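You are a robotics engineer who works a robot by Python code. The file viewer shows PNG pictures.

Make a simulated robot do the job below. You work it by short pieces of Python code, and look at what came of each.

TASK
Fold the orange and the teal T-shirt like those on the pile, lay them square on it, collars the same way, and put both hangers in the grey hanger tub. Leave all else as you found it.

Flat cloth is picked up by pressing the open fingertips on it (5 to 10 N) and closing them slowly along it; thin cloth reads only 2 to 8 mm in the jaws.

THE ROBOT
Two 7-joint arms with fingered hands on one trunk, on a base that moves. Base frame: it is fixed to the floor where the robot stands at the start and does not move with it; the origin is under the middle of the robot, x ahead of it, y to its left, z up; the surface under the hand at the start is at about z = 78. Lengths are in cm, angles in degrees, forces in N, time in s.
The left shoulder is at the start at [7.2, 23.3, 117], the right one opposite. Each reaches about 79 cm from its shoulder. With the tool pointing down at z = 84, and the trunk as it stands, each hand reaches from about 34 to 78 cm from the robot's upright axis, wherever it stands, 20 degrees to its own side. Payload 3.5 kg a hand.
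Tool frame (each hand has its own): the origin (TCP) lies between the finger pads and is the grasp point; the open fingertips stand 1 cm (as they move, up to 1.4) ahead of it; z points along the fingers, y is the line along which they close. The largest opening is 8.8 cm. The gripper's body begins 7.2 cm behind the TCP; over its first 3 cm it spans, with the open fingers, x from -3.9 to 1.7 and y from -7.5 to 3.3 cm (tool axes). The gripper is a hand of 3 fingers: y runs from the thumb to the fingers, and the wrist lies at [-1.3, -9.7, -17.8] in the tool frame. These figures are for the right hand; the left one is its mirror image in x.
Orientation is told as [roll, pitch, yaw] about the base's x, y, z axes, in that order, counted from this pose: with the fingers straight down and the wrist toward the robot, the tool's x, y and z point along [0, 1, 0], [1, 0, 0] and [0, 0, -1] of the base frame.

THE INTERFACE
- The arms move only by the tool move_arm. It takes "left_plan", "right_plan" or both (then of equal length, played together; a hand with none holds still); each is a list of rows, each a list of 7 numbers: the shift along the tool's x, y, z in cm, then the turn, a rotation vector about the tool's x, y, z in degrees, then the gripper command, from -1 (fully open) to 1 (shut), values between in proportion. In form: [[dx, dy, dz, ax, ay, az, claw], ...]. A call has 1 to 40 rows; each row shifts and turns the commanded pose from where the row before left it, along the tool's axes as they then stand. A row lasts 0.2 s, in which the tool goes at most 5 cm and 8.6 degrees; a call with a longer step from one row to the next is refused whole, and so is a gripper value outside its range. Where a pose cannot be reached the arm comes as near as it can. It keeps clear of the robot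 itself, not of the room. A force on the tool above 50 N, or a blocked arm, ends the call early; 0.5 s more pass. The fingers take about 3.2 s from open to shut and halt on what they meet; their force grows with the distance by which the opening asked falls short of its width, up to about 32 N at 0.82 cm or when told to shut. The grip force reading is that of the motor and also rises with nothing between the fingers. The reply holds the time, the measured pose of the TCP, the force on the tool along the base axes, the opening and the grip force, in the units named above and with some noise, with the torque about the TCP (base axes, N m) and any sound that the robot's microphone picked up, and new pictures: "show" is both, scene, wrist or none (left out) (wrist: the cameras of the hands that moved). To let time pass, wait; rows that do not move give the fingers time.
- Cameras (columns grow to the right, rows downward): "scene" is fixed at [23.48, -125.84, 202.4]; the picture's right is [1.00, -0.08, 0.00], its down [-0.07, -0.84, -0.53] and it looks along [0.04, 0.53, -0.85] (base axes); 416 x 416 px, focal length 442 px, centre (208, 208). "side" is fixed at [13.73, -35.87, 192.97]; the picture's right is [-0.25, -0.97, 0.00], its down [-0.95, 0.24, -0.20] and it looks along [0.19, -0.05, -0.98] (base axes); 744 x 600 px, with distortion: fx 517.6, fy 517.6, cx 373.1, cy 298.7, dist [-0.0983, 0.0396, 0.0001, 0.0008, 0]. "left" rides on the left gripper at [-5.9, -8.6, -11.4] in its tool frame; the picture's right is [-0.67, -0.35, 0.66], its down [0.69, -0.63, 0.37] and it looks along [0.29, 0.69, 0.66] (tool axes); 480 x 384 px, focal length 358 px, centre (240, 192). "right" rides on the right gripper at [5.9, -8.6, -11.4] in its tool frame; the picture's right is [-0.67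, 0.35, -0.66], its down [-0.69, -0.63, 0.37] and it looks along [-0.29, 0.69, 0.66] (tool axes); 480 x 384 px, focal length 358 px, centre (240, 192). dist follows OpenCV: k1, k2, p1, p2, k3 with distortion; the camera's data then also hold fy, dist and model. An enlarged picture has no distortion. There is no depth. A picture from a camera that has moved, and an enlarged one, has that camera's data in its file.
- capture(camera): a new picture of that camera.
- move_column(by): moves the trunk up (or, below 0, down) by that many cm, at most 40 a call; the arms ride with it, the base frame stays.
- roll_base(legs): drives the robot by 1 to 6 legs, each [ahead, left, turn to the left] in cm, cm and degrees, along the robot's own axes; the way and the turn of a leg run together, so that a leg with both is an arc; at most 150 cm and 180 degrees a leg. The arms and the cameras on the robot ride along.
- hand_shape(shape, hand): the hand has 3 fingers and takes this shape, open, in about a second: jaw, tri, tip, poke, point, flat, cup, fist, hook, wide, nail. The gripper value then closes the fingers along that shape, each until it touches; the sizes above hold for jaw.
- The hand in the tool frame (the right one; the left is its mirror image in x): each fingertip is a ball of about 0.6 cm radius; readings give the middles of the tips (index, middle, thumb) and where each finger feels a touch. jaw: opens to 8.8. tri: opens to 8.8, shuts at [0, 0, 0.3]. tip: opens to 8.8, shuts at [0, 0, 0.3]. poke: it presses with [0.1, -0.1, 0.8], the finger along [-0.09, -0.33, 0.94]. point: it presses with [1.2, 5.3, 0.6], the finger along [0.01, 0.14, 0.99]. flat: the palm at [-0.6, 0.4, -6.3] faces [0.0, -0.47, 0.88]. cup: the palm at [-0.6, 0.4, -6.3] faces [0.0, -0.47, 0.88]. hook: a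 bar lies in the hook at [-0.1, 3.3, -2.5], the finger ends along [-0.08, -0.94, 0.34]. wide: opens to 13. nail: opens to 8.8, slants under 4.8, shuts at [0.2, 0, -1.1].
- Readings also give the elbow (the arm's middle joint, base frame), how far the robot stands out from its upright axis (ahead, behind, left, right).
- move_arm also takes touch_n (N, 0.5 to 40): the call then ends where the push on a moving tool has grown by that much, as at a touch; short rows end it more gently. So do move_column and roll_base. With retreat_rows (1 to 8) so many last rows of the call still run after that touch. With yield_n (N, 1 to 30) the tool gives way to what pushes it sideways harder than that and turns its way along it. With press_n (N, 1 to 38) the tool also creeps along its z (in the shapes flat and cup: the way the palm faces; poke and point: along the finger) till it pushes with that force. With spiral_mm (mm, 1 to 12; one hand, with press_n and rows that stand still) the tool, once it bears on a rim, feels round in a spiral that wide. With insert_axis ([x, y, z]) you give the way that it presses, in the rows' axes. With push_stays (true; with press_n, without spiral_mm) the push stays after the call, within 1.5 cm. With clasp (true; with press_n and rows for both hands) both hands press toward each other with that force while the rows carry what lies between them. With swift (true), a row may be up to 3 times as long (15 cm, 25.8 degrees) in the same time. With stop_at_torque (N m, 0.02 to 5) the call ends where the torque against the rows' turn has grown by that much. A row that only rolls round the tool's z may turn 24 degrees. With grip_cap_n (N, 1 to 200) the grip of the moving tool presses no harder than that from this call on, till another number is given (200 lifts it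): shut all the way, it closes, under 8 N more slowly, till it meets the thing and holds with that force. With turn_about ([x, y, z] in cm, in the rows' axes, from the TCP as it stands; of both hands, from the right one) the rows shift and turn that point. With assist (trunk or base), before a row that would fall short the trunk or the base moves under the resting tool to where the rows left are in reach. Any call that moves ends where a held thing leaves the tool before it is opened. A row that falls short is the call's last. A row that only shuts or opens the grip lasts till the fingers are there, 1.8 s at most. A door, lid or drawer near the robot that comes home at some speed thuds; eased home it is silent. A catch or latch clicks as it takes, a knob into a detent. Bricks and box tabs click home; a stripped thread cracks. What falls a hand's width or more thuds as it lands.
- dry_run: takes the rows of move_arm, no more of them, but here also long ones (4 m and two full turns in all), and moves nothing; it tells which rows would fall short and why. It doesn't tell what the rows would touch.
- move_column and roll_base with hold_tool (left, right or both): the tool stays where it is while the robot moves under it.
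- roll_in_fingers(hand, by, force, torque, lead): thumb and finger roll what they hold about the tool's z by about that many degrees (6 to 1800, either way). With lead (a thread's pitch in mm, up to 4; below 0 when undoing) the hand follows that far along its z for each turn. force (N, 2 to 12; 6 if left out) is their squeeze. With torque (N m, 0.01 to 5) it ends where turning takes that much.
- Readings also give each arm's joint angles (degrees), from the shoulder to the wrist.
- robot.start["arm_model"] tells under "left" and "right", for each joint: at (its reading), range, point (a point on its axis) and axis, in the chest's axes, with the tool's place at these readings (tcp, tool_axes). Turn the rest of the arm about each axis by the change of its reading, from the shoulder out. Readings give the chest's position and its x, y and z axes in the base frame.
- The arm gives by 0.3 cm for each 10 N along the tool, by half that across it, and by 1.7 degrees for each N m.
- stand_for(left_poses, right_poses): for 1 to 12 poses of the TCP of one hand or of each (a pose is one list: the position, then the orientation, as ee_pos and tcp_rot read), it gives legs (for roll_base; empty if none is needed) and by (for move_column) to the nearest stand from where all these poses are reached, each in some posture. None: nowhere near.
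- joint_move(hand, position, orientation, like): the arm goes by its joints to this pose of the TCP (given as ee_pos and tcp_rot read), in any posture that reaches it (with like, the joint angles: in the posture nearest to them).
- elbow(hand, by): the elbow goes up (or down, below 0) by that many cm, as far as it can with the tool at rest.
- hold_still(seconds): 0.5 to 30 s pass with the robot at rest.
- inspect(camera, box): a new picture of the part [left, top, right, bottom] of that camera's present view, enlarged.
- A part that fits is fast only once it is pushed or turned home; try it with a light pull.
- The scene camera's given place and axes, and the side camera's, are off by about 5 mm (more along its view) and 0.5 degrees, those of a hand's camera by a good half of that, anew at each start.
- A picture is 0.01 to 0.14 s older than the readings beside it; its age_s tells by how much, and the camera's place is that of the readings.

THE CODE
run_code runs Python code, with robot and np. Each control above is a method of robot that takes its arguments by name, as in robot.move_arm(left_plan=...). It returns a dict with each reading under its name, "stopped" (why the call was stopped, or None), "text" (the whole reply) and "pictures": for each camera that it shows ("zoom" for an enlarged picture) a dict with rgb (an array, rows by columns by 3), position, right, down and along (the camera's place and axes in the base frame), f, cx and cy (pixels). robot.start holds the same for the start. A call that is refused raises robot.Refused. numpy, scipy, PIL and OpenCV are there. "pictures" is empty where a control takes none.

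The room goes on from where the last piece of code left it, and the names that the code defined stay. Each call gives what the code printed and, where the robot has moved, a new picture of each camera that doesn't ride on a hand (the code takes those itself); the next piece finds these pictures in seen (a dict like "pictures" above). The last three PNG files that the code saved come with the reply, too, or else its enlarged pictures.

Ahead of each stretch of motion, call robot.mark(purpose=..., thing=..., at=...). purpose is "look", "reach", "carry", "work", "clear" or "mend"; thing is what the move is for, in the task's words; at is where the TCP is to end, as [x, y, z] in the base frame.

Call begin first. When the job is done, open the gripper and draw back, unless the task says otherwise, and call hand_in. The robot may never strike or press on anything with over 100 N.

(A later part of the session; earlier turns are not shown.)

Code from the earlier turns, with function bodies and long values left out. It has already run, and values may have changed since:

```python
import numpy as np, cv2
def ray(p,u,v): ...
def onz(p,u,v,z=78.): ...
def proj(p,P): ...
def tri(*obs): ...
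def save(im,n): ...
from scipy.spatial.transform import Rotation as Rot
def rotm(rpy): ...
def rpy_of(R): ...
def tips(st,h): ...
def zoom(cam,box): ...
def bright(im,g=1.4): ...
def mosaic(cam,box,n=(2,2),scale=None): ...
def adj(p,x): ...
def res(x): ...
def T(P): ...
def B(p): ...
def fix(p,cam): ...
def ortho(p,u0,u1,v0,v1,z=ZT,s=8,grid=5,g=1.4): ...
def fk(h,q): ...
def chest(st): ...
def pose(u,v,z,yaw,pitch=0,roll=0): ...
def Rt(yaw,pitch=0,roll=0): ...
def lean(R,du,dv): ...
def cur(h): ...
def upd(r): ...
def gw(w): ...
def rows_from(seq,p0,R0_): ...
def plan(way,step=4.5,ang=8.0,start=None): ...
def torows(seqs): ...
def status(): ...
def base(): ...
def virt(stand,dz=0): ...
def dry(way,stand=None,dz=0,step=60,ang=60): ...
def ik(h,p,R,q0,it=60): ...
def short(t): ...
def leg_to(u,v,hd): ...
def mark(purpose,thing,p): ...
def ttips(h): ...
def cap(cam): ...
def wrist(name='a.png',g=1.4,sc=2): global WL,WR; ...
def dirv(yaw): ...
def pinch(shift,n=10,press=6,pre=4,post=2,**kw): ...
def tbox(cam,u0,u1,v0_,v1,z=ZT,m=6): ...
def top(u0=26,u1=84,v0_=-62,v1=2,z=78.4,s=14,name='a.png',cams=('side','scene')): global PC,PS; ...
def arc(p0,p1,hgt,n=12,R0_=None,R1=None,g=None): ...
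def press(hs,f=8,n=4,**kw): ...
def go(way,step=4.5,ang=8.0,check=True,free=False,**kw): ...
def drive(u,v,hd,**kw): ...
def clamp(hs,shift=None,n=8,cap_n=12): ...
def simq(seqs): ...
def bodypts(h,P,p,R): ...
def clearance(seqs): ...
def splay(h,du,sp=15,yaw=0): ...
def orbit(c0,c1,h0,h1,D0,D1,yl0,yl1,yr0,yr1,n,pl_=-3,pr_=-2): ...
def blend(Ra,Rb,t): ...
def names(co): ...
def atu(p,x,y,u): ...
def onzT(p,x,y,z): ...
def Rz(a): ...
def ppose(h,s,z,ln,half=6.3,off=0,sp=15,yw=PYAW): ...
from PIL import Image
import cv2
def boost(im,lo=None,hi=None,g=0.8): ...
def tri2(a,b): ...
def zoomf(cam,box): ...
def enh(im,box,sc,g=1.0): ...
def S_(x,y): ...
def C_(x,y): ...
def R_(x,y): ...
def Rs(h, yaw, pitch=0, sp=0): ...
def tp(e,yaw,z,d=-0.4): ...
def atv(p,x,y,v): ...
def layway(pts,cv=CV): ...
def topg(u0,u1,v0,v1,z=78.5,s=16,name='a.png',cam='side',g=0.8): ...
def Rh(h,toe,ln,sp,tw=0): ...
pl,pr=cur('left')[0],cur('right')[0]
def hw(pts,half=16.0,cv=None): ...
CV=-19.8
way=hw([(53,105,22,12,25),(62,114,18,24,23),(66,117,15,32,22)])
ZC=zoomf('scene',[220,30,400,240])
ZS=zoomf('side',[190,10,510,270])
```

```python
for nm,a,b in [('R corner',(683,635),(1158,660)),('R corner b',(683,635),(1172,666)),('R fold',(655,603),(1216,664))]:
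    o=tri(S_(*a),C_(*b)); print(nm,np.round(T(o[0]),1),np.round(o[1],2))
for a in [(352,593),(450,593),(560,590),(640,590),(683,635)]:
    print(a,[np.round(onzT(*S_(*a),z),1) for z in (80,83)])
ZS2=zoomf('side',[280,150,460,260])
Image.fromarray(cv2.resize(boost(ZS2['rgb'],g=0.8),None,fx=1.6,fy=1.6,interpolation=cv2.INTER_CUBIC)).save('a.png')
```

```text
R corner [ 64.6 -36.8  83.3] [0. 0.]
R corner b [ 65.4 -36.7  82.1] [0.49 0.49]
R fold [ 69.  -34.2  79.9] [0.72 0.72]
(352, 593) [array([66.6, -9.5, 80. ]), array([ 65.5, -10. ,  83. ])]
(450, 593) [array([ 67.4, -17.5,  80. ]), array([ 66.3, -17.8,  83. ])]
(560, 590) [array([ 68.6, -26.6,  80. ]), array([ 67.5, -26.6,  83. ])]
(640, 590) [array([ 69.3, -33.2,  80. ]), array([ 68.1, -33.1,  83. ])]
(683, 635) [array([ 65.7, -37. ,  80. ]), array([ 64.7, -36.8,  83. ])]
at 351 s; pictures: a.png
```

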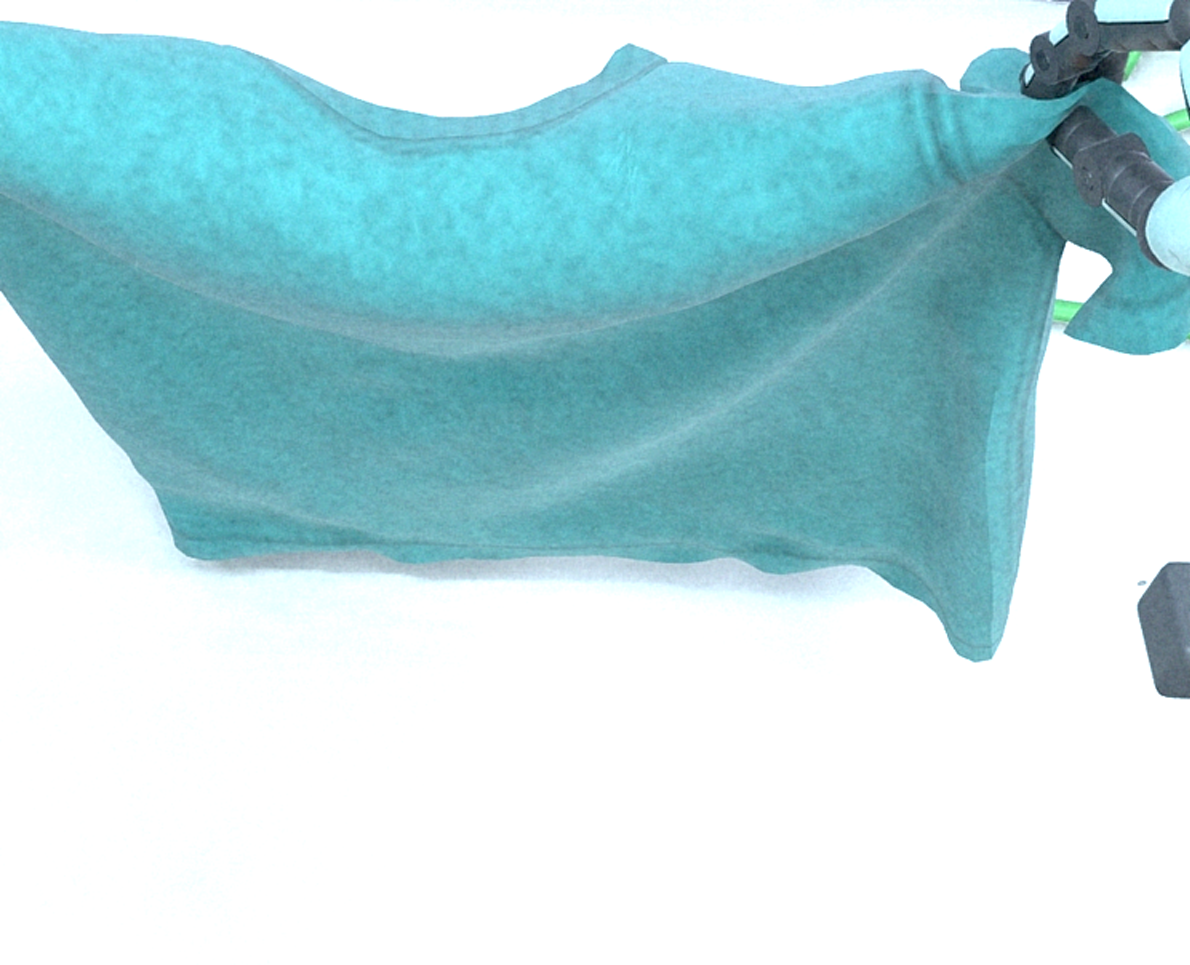

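```python
def hw2(pts,half=16.0):
    # pts: u,z,toe,lean,splay,du,dz  (left hand offset by +du/+dz, right by the opposite)
    return {h:[(np.array([u+sg*du,CV+sg*half,z+sg*dz]),Rh(h,toe,ln,sp),None) for u,z,toe,ln,sp,du,dz in pts] for h,sg in(('left',1),('right',-1))}
CV=-19.8
for bu in (-2,0,1):
  for l1,toe in ((30,25),(45,25)):
    top_=66+bu+6.8
    w=hw2([(top_,117.5,15,32,22,0,1.9),(top_-3,114,15,32,22,0,1.9),(top_-8,111,15,32,22,-0.3,1.8),(52,97.5,20,35,22,-1,1.2),(41,86,toe,l1,22,-1.6,0.5),(35.5,80.6,toe,l1,22,-1.9,0)])
    print(bu,l1,short(dry(w,stand=(bu,-19.3,0),step=6,ang=12))[:400])
```

```text
-2 30 every row is in reach
-2 45 every row is in reach
0 30 every row is in reach
0 45 every row is in reach
1 30 every row is in reach
1 45 every row is in reach
at 351 s; pictures: scene, side
```

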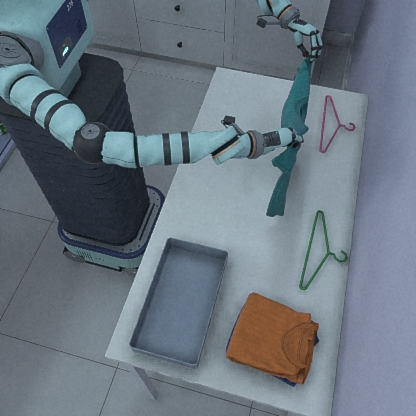

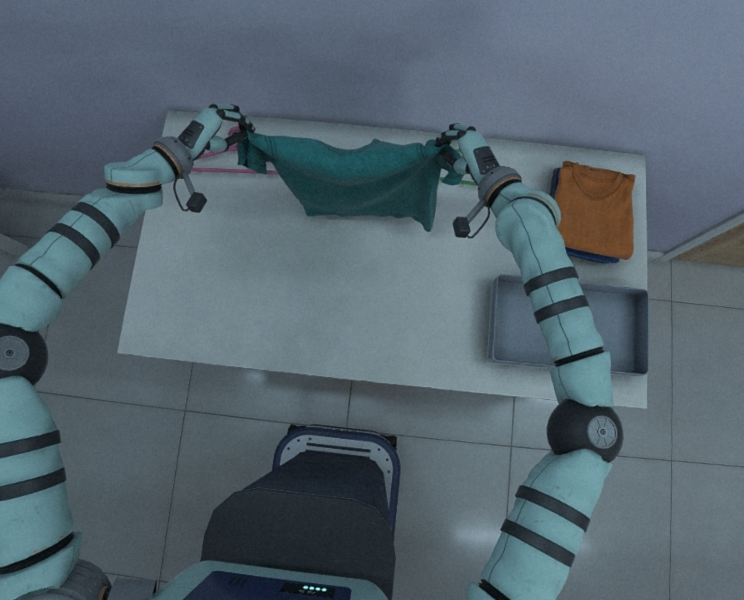

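```python
r=go(hw2([(66,118.3,15,32,22,0,1.9)]),step=1.2)
r=drive(0,-19.3,0)
status()
ZC=zoomf('scene',[230,30,410,240]); ZS=zoomf('side',[190,0,510,260])
Image.fromarray(np.hstack([cv2.resize(boost(ZS['rgb'],g=0.9),(930,750)),cv2.resize(boost(ZC['rgb'],g=0.9),(750,750),interpolation=cv2.INTER_CUBIC)])).save('a.png')
```

```text
["left joints allow a turn about the tool's z of: [30.0, -90.0]", "right joints allow a turn about the tool's z of: [0.0, -20.0]", 'stops so far: 1, the hardest at 55 N']
drive [6.8 0.  0.3] None [  0.01 -19.46   0.21]
  left p [ 73.21  -3.53 119.88] rpy [-22. -32. -15.] F [-0.3 -1.6  1.5] w 0.44 gf 19.3 q [102, 43, -124, 54, 50, 20, 86] elb [ 31.  14. 138.]
  right p [ 73.32 -35.4  116.09] rpy [ 22. -32.  15.] F [-0.5 -0.8 -1.3] w 0.55 gf 19.1 q [73, 43, -62, 52, 122, -23, -12] elb [ 31. -55. 126.]
at 354 s; pictures: scene, side, a.png
```

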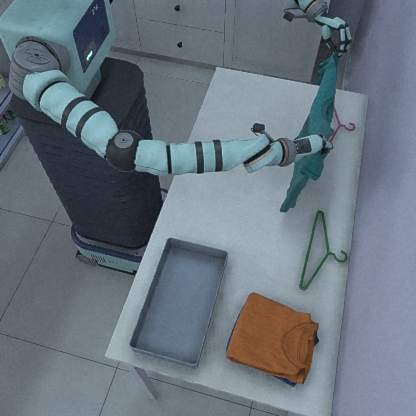

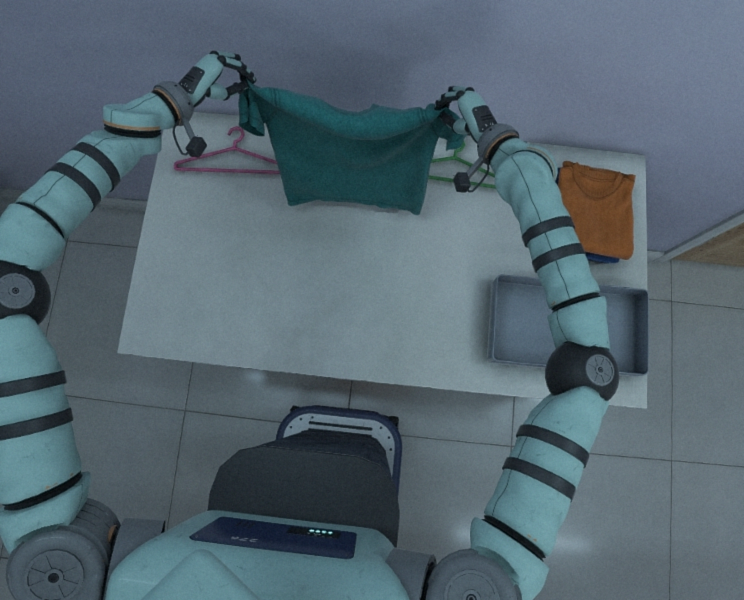

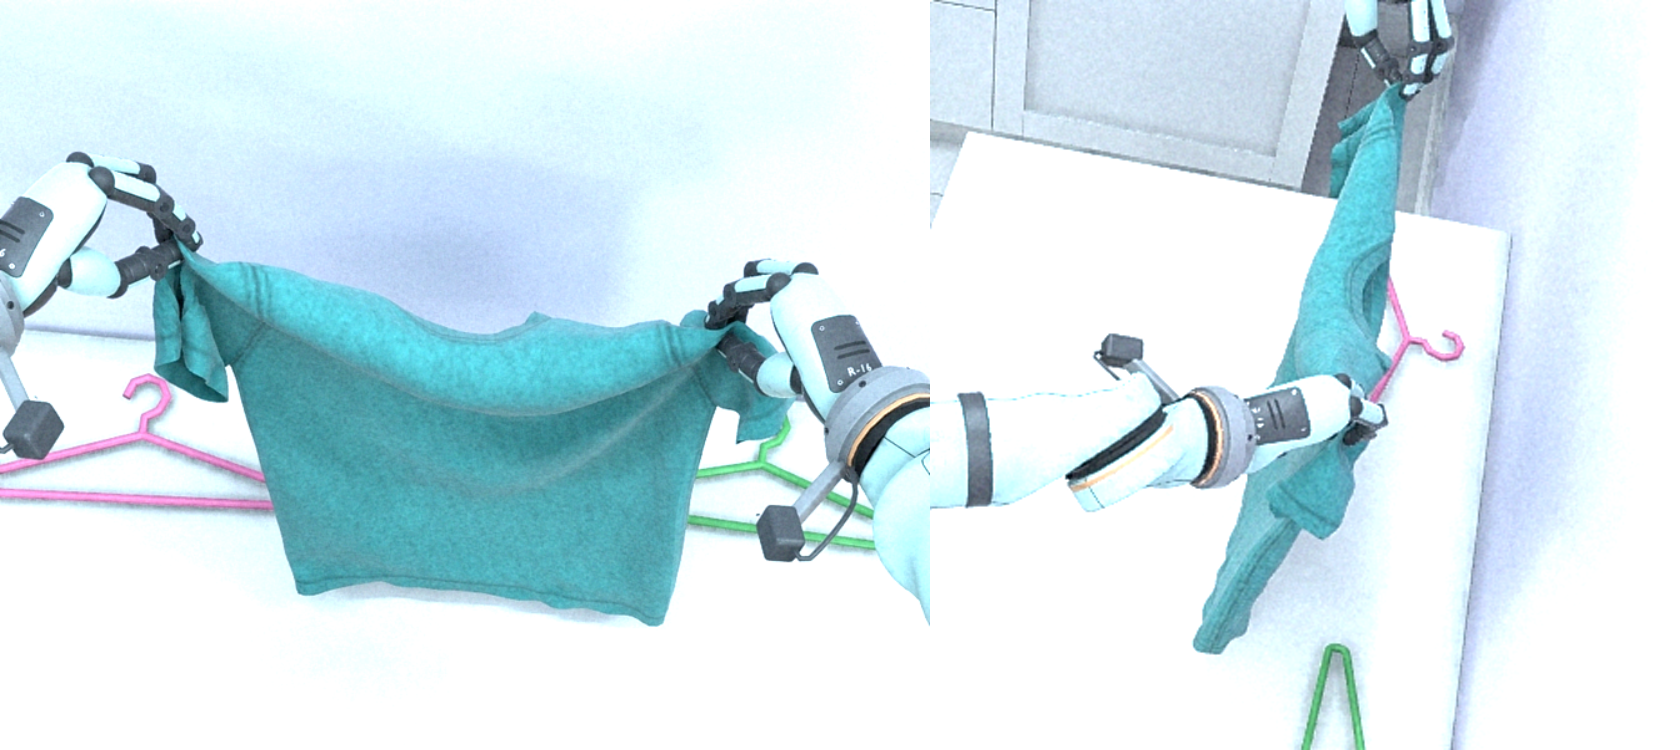

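```python
r=robot.hold_still(seconds=2.5); upd(r)
ZC=zoomf('scene',[230,30,410,240]); ZS=zoomf('side',[190,0,510,260])
Image.fromarray(np.hstack([cv2.resize(boost(ZS['rgb'],g=0.9),(930,750)),cv2.resize(boost(ZC['rgb'],g=0.9),(750,750),interpolation=cv2.INTER_CUBIC)])).save('b.png')
way=hw2([(72.8,115.2,15,32,22,0,1.9),(70,113.2,15,32,22,0,1.9),(65,110.3,15,32,22,-0.3,1.8),(60,105.6,17,33,22,-0.6,1.6),(52,97.7,20,35,22,-1,1.2),(44,89.5,24,40,22,-1.5,0.6)])
r=go(way,step=3.0,ang=6)
status()
ZS=topg(26,80,-48,8,s=15,name='a.png')
wrist('c.png')
```

```text
["left joints allow a turn about the tool's z of: [240.0, -80.0]", "right joints allow a turn about the tool's z of: [80.0, -200.0]", 'stops so far: 1, the hardest at 55 N']
  left p [42.34 -3.81 90.13] rpy [-22. -40. -24.] F [-0.5 -0.7  1.8] w 0.44 gf 18.9 q [8, 46, -42, 97, 10, 10, 41] elb [  7.  25. 107.]
  right p [ 45.53 -35.78  88.93] rpy [ 22. -40.  24.] F [-1.1  0.1 -0.8] w 0.55 gf 18.8 q [44, 56, -94, 89, 74, 44, -12] elb [ 20. -64. 117.]
at 365 s; pictures: scene, side, b.png, a.png, c.png
```

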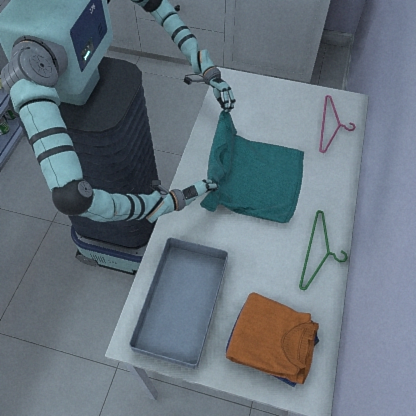

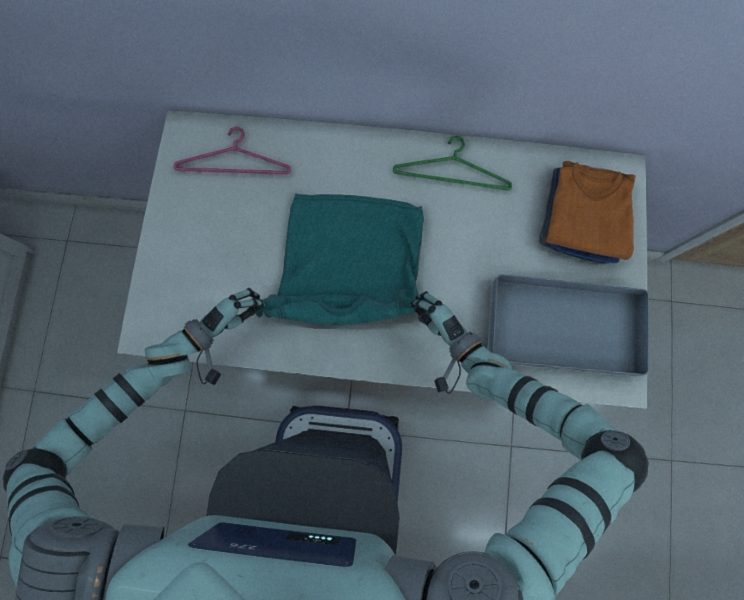

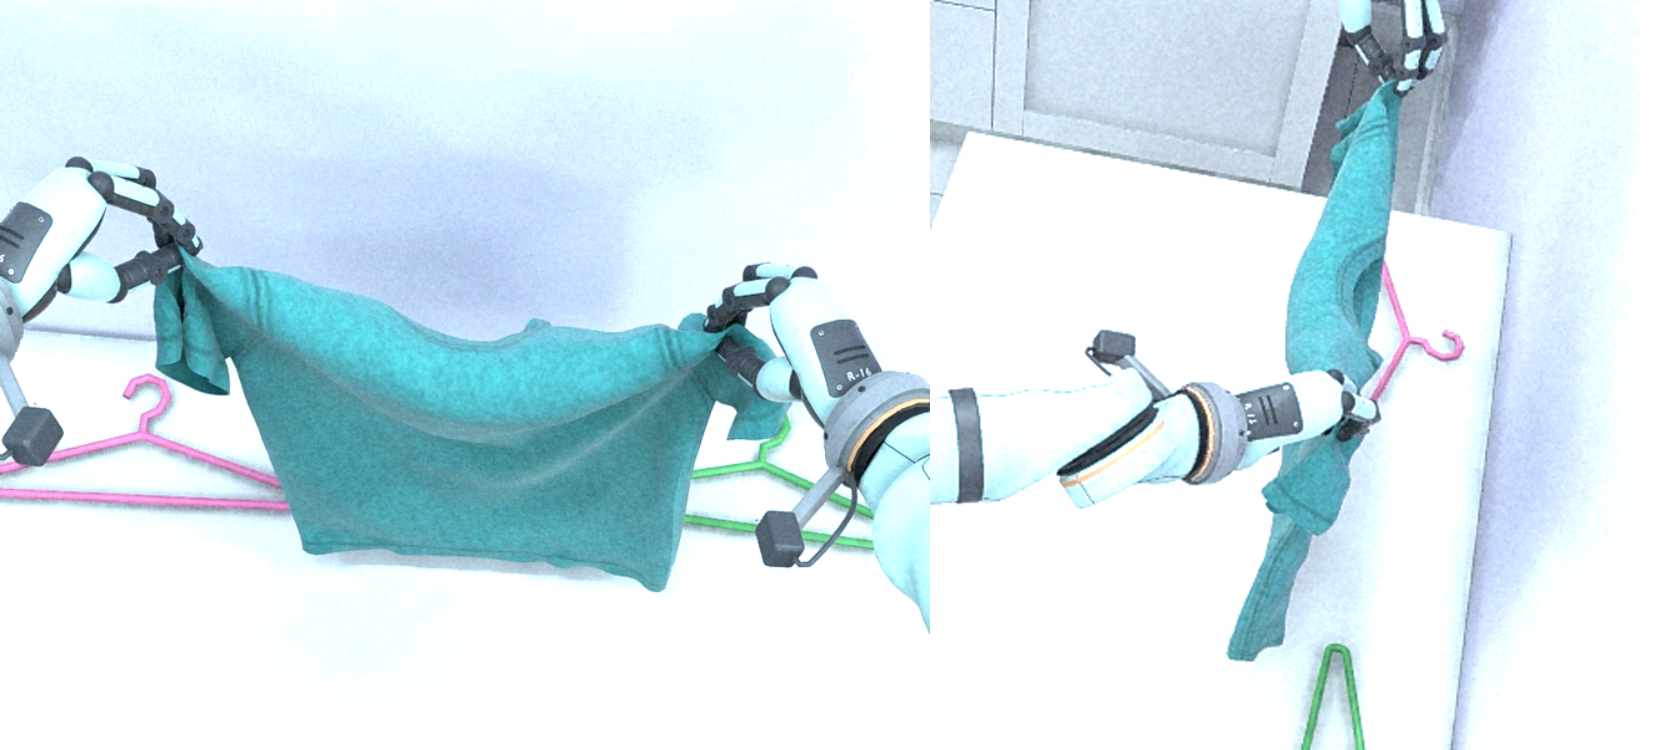

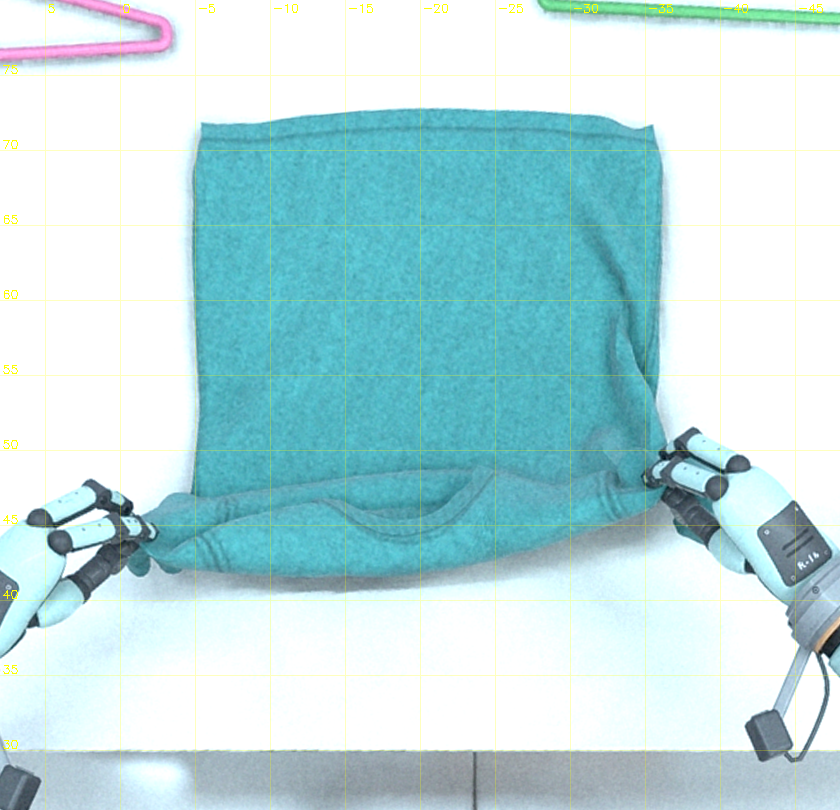

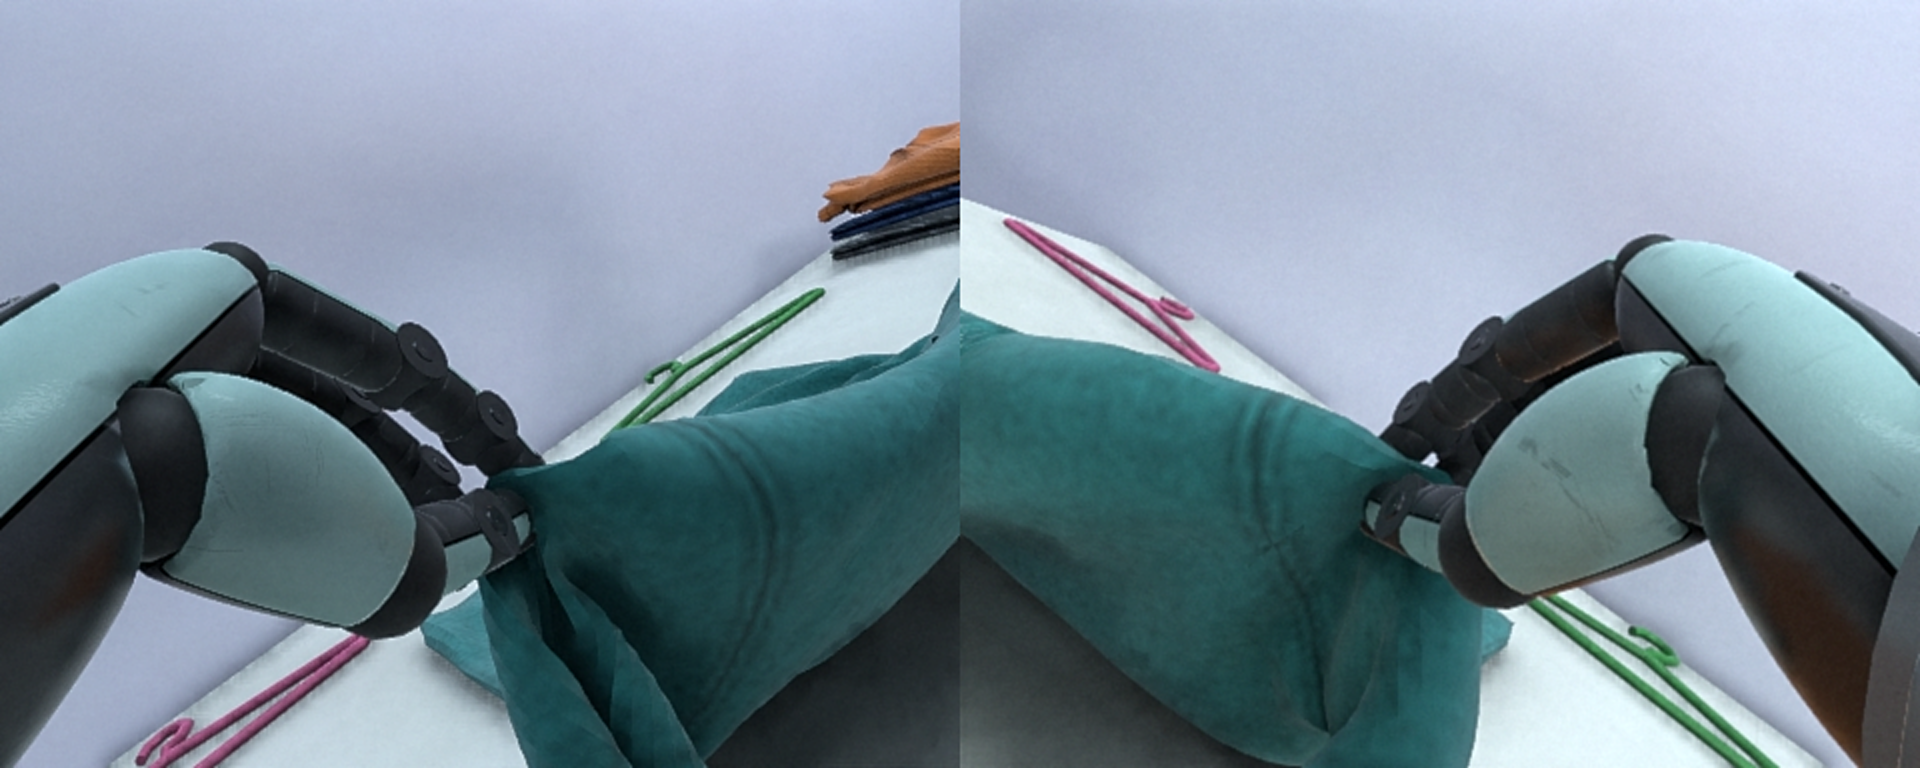

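```python
CV=-20.0
way=hw2([(40,85,24,44,22,-1.4,0.3),(36.3,81.0,22,47,22,-1.3,0),(35.6,80.5,22,47,22,-1.3,0)],half=16.1)
r=go(way,step=2.0,ang=6)
status()
ZS=topg(24,78,-48,8,s=15,name='a.png')
wrist('c.png')
```

```text
["left joints allow a turn about the tool's z of: [200.0, -70.0]", "right joints allow a turn about the tool's z of: [120.0, -180.0]", 'stops so far: 1, the hardest at 55 N']
  left p [34.48 -3.84 80.57] rpy [-22. -47. -22.] F [-0.4 -0.5  1.5] w 0.44 gf 19.2 q [-4, 34, -40, 80, -2, 37, 21] elb [  1.  20. 103.]
  right p [ 36.9  -36.11  80.48] rpy [ 22. -47.  22.] F [-2.2 -1.1 -0.5] w 0.55 gf 19.3 q [28, 47, -95, 76, 56, 66, -20] elb [ 15. -62. 109.]
at 367 s; pictures: scene, side, a.png, c.png
```

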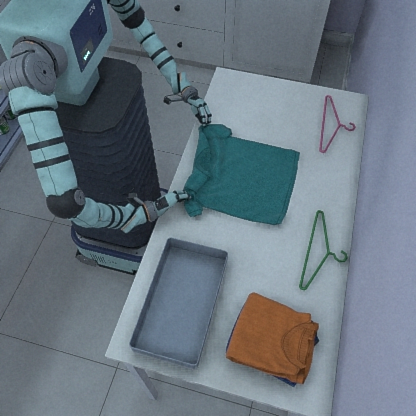

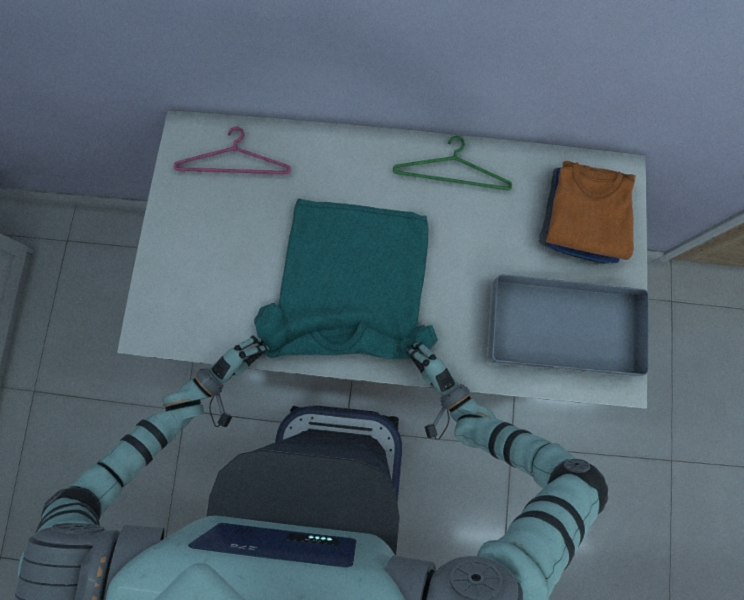

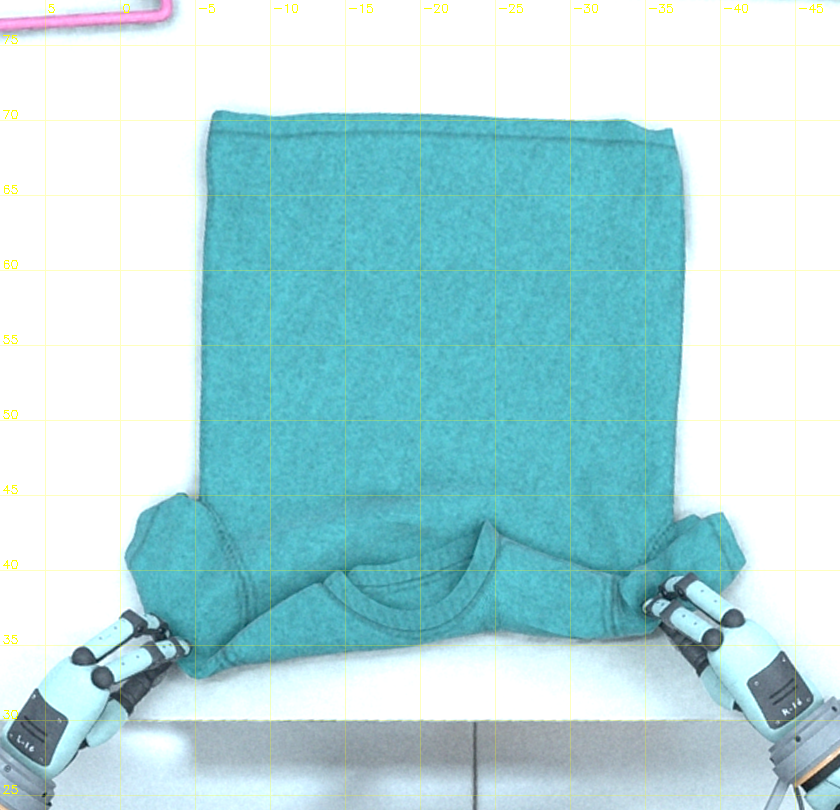

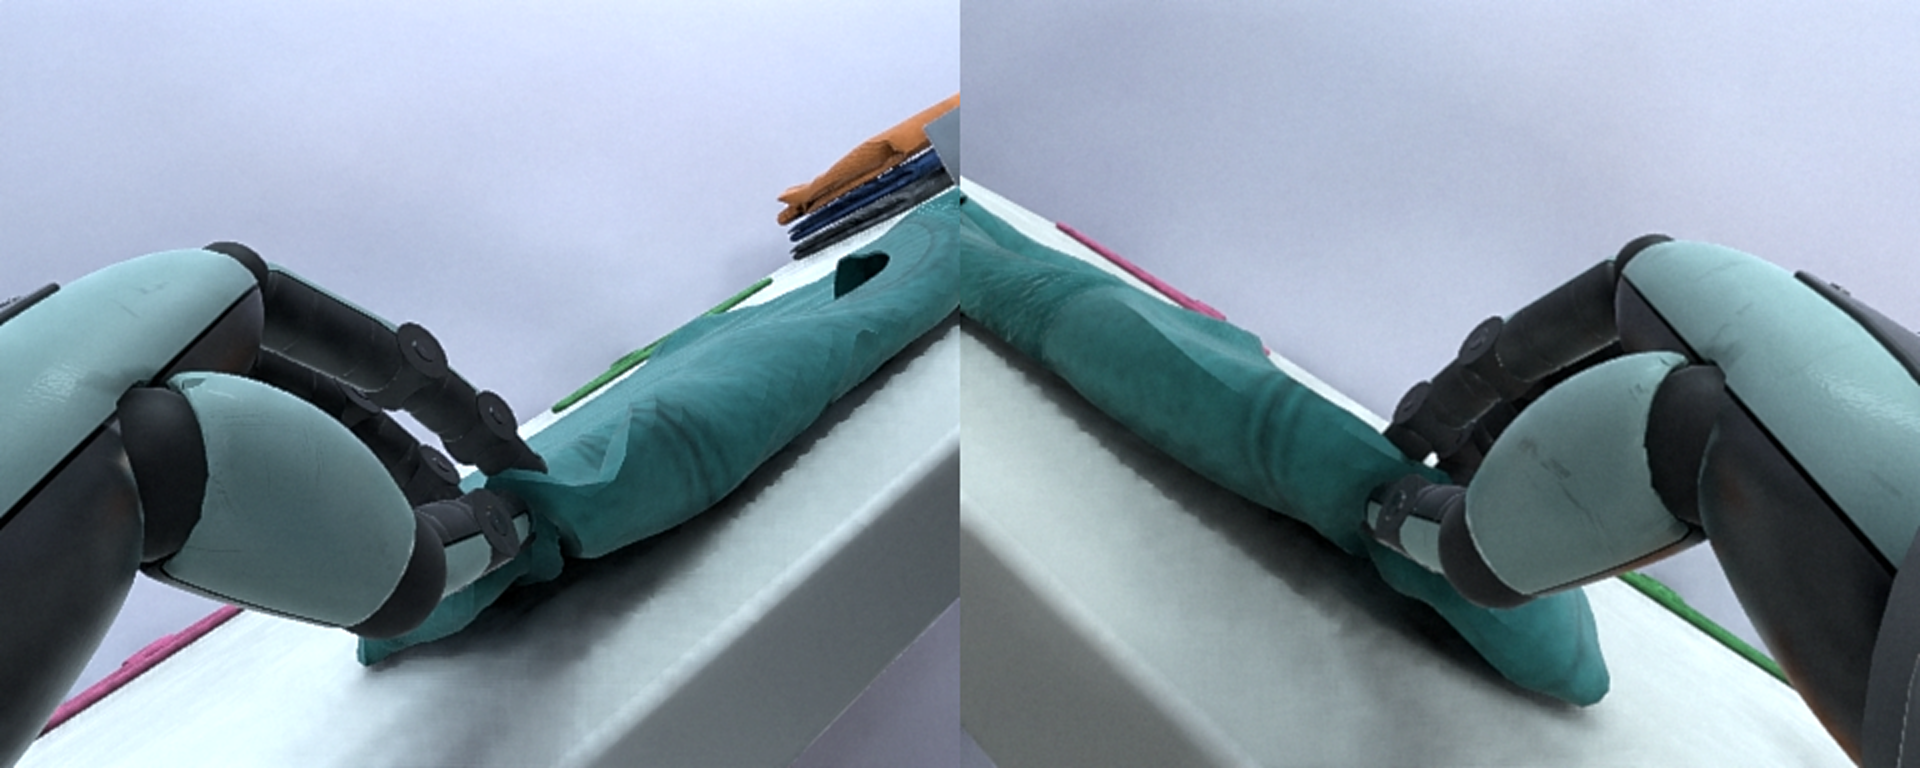

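```python
mark('clear','teal T-shirt',np.array([45,-20,88]))
way={}
for h,sg in (('left',1),('right',-1)):
    p,Ra=cur(h); zb=Ra[:,2]
    way[h]=[(p+[0,0,0.4],None,gw(1.8),4),(p-2.6*zb+[0,0,0.2],None,gw(2.6),3),(p-3.5*zb+[1,0,4.5],Rh(h,20,35,20),gw(3.0),3)]
r=go(way,step=2,ang=7)
status()
ZS=topg(26,52,-45,4,s=20,name='a.png')
ZC=topg(26,52,-45,4,s=20,name='b.png',cam='scene')
wrist('c.png')
```

```text
["left joints allow a turn about the tool's z of: [230.0, -60.0]", "right joints allow a turn about the tool's z of: [280.0, -180.0]", 'stops so far: 1, the hardest at 55 N']
  left p [33.77 -1.65 87.22] rpy [-20. -35. -20.] F [-1.3  0.4  0.5] w 3.0 gf 0.1 q [-11, 45, -34, 107, 10, 5, 34] elb [ -2.  25. 107.]
  right p [ 36.14 -38.21  87.15] rpy [ 20. -35.  20.] F [-1.   0.9 -0.2] w 3.07 gf 0.1 q [32, 64, -91, 105, 84, 47, -33] elb [ 14. -68. 117.]
at 370 s; pictures: scene, side, a.png, b.png, c.png
```

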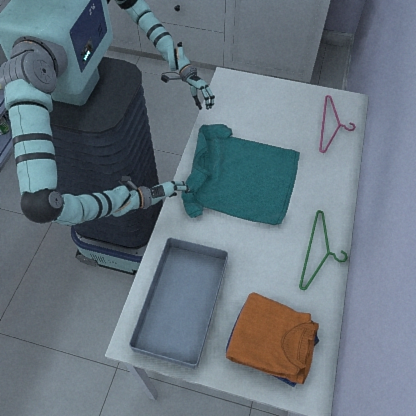

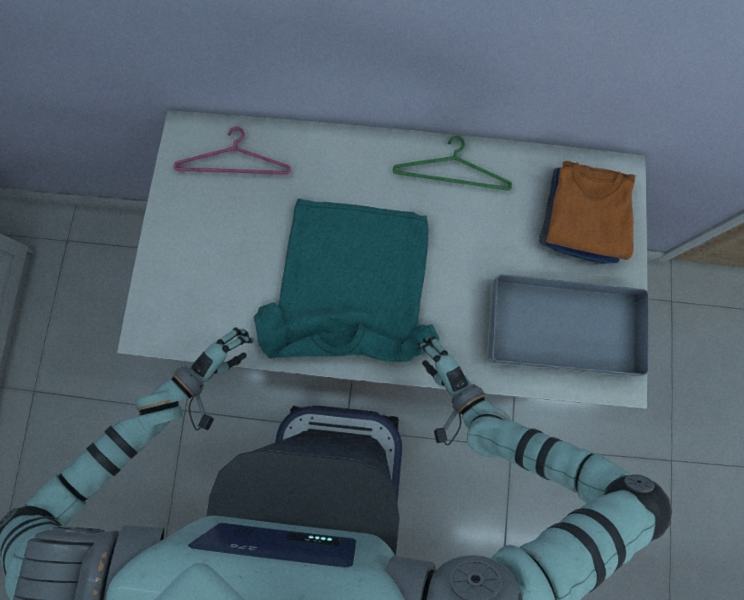

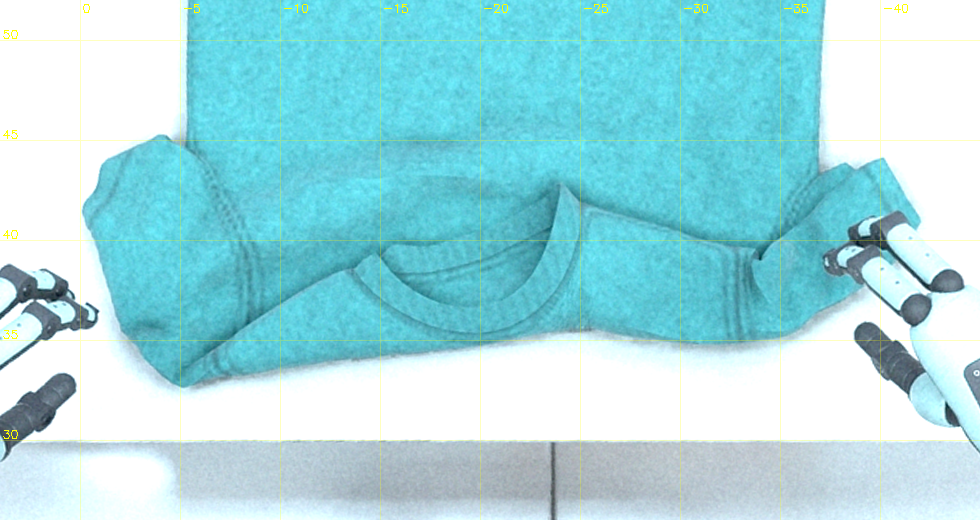

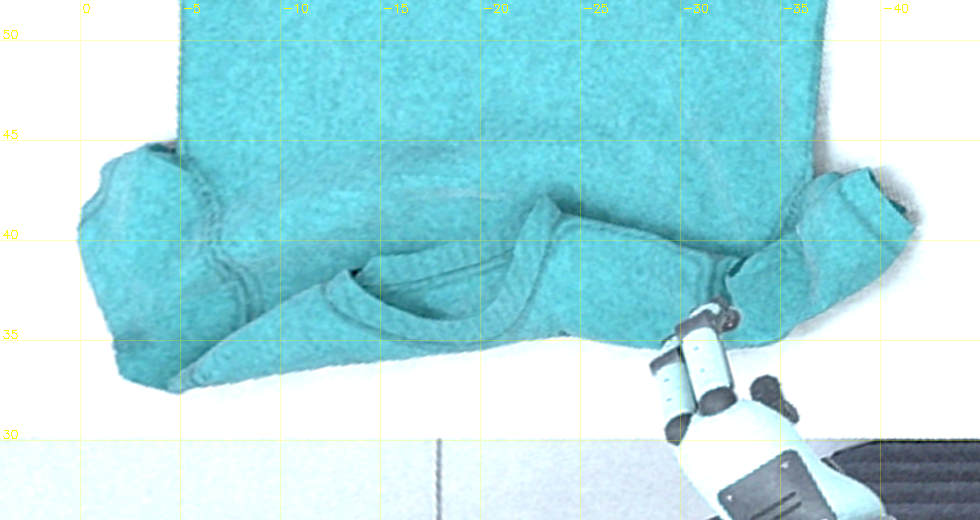

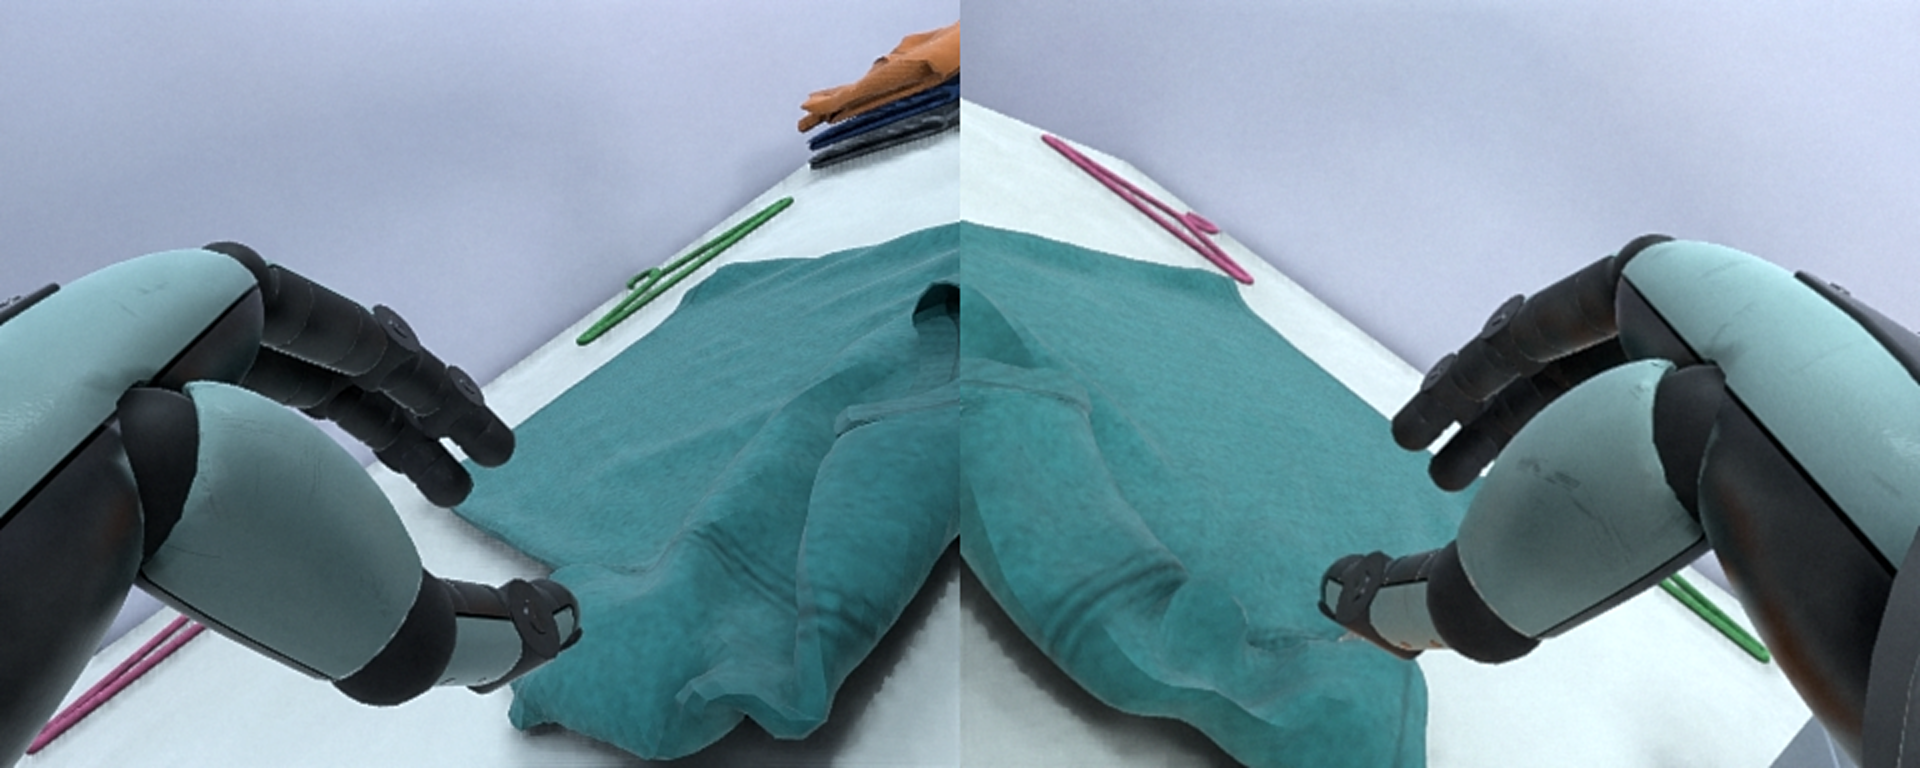

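```python
eR=np.array([41.3,-27.0]); yr=-12
def colway(l1,u1=29.8):
    RR_=Rt(yr,0)
    return {'right':[(tp(eR,yr,85,-0.3),RR_,gw(3.0)),(tp(eR,yr,79.9,-0.3),RR_,gw(3.0)),(np.array([38.5,-26.7,83.]),Rt(yr,-l1*0.3),None),(np.array([34,-26.3,84.]),Rt(-5,-l1*0.7),None),(np.array([u1,-26,80.5]),Rt(0,-l1),None),(np.array([u1-3,-26,82]),Rt(0,-l1),None)]}
for bu in (0,-3,-6):
    for l1 in (15,30,45):
        print(bu,l1,short(dry(colway(l1),stand=(bu,-19.46,0.21),step=5,ang=10))[:200])
```

```text
0 15 every row is in reach
0 30 right hand would fall short: row 14 (row 14: the arm would meet the robot's body; short by 2.0 cm and 0.0 degrees; the last pose is in reach with the trunk moved by -5.0 cm; with assist the robot look
0 45 right hand would fall short: row 14, 15 (row 14: the arm would meet the robot's body; short by 2.2 cm and 6.0 degrees; no clear posture reaches the last pose from here; it does with the base -7.1 cm a
-3 15 every row is in reach
-3 30 every row is in reach
-3 45 right hand would fall short: row 14, 15 (row 14: the arm would meet the robot's body; short by 0.7 cm and 2.0 degrees; the last pose is in reach with the trunk moved by -10.0 cm; with assist the robot
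-6 15 every row is in reach
-6 30 every row is in reach
-6 45 every row is in reach
at 370 s; pictures: scene, side
```

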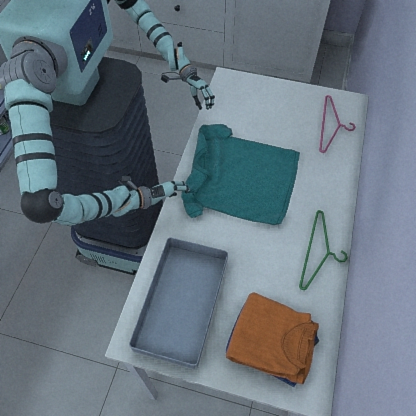

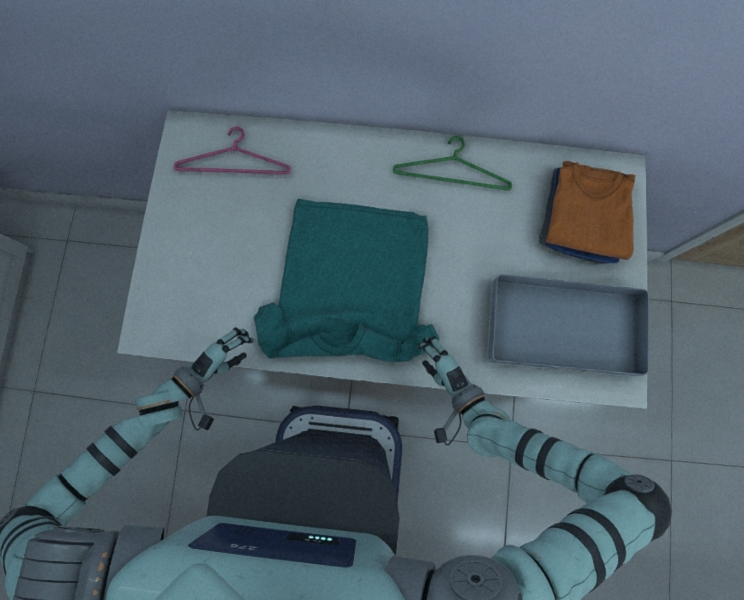

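```python
mark('reach','teal T-shirt',np.array([41,-27,79.8]))
RR_=Rt(yr,0)
way={'right':[(tp(eR,yr,84.5,-0.2),RR_,gw(3.2),8),(tp(eR,yr,81,-0.2),RR_,gw(3.2),2),(tp(eR,yr,79.75,-0.2),RR_,gw(3.2),2)],
     'left':[(np.array([45,0,100.]),Rt(-45,-15),gw(3.0),8),(np.array([48,0,106.]),Rt(-60,-8),gw(3.0),2),(np.array([49,0,108.]),Rt(-65,-5),gw(3.0),2)]}
print(clearance(plan(way,3)))
r=go(way,step=3)
status(); print(ttips('right'))
wrist('c.png')
```

```text
arm gap min 18.8 at row 8/13; lowest link z 84.5; ik err 0.01 0.01 end q [ 80.  70. -88.  97. 133. -41. -29.] [  39.   25.  -77.   88.  159.   88. -110.]
18.839981046817957
   ["left joints allow a turn about the tool's z of: [90.0, -10.0]", "right joints allow a turn about the tool's z of: [110.0, -20.0]", 'stops so far: 1, the hardest at 55 N']
  left p [ 49.05  -0.03 108.09] rpy [  0.  -5. -65.] F [-0.5  1.1  1.2] w 3.03 gf 0.1 q [78, 71, -85, 99, 130, -42, -27] elb [ 23.  27. 133.]
  right p [ 41.2  -26.91  79.82] rpy [  0.   0. -12.] F [-1.   2.6  1.1] w 3.26 gf 0.1 q [37, 25, -74, 89, 157, 89, -112] elb [ 21. -51. 107.]
[[ 43.45 -26.81  79.51]
 [ 43.11 -28.3   79.54]
 [ 38.97 -26.42  79.65]]
at 373 s; pictures: scene, side, c.png
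```

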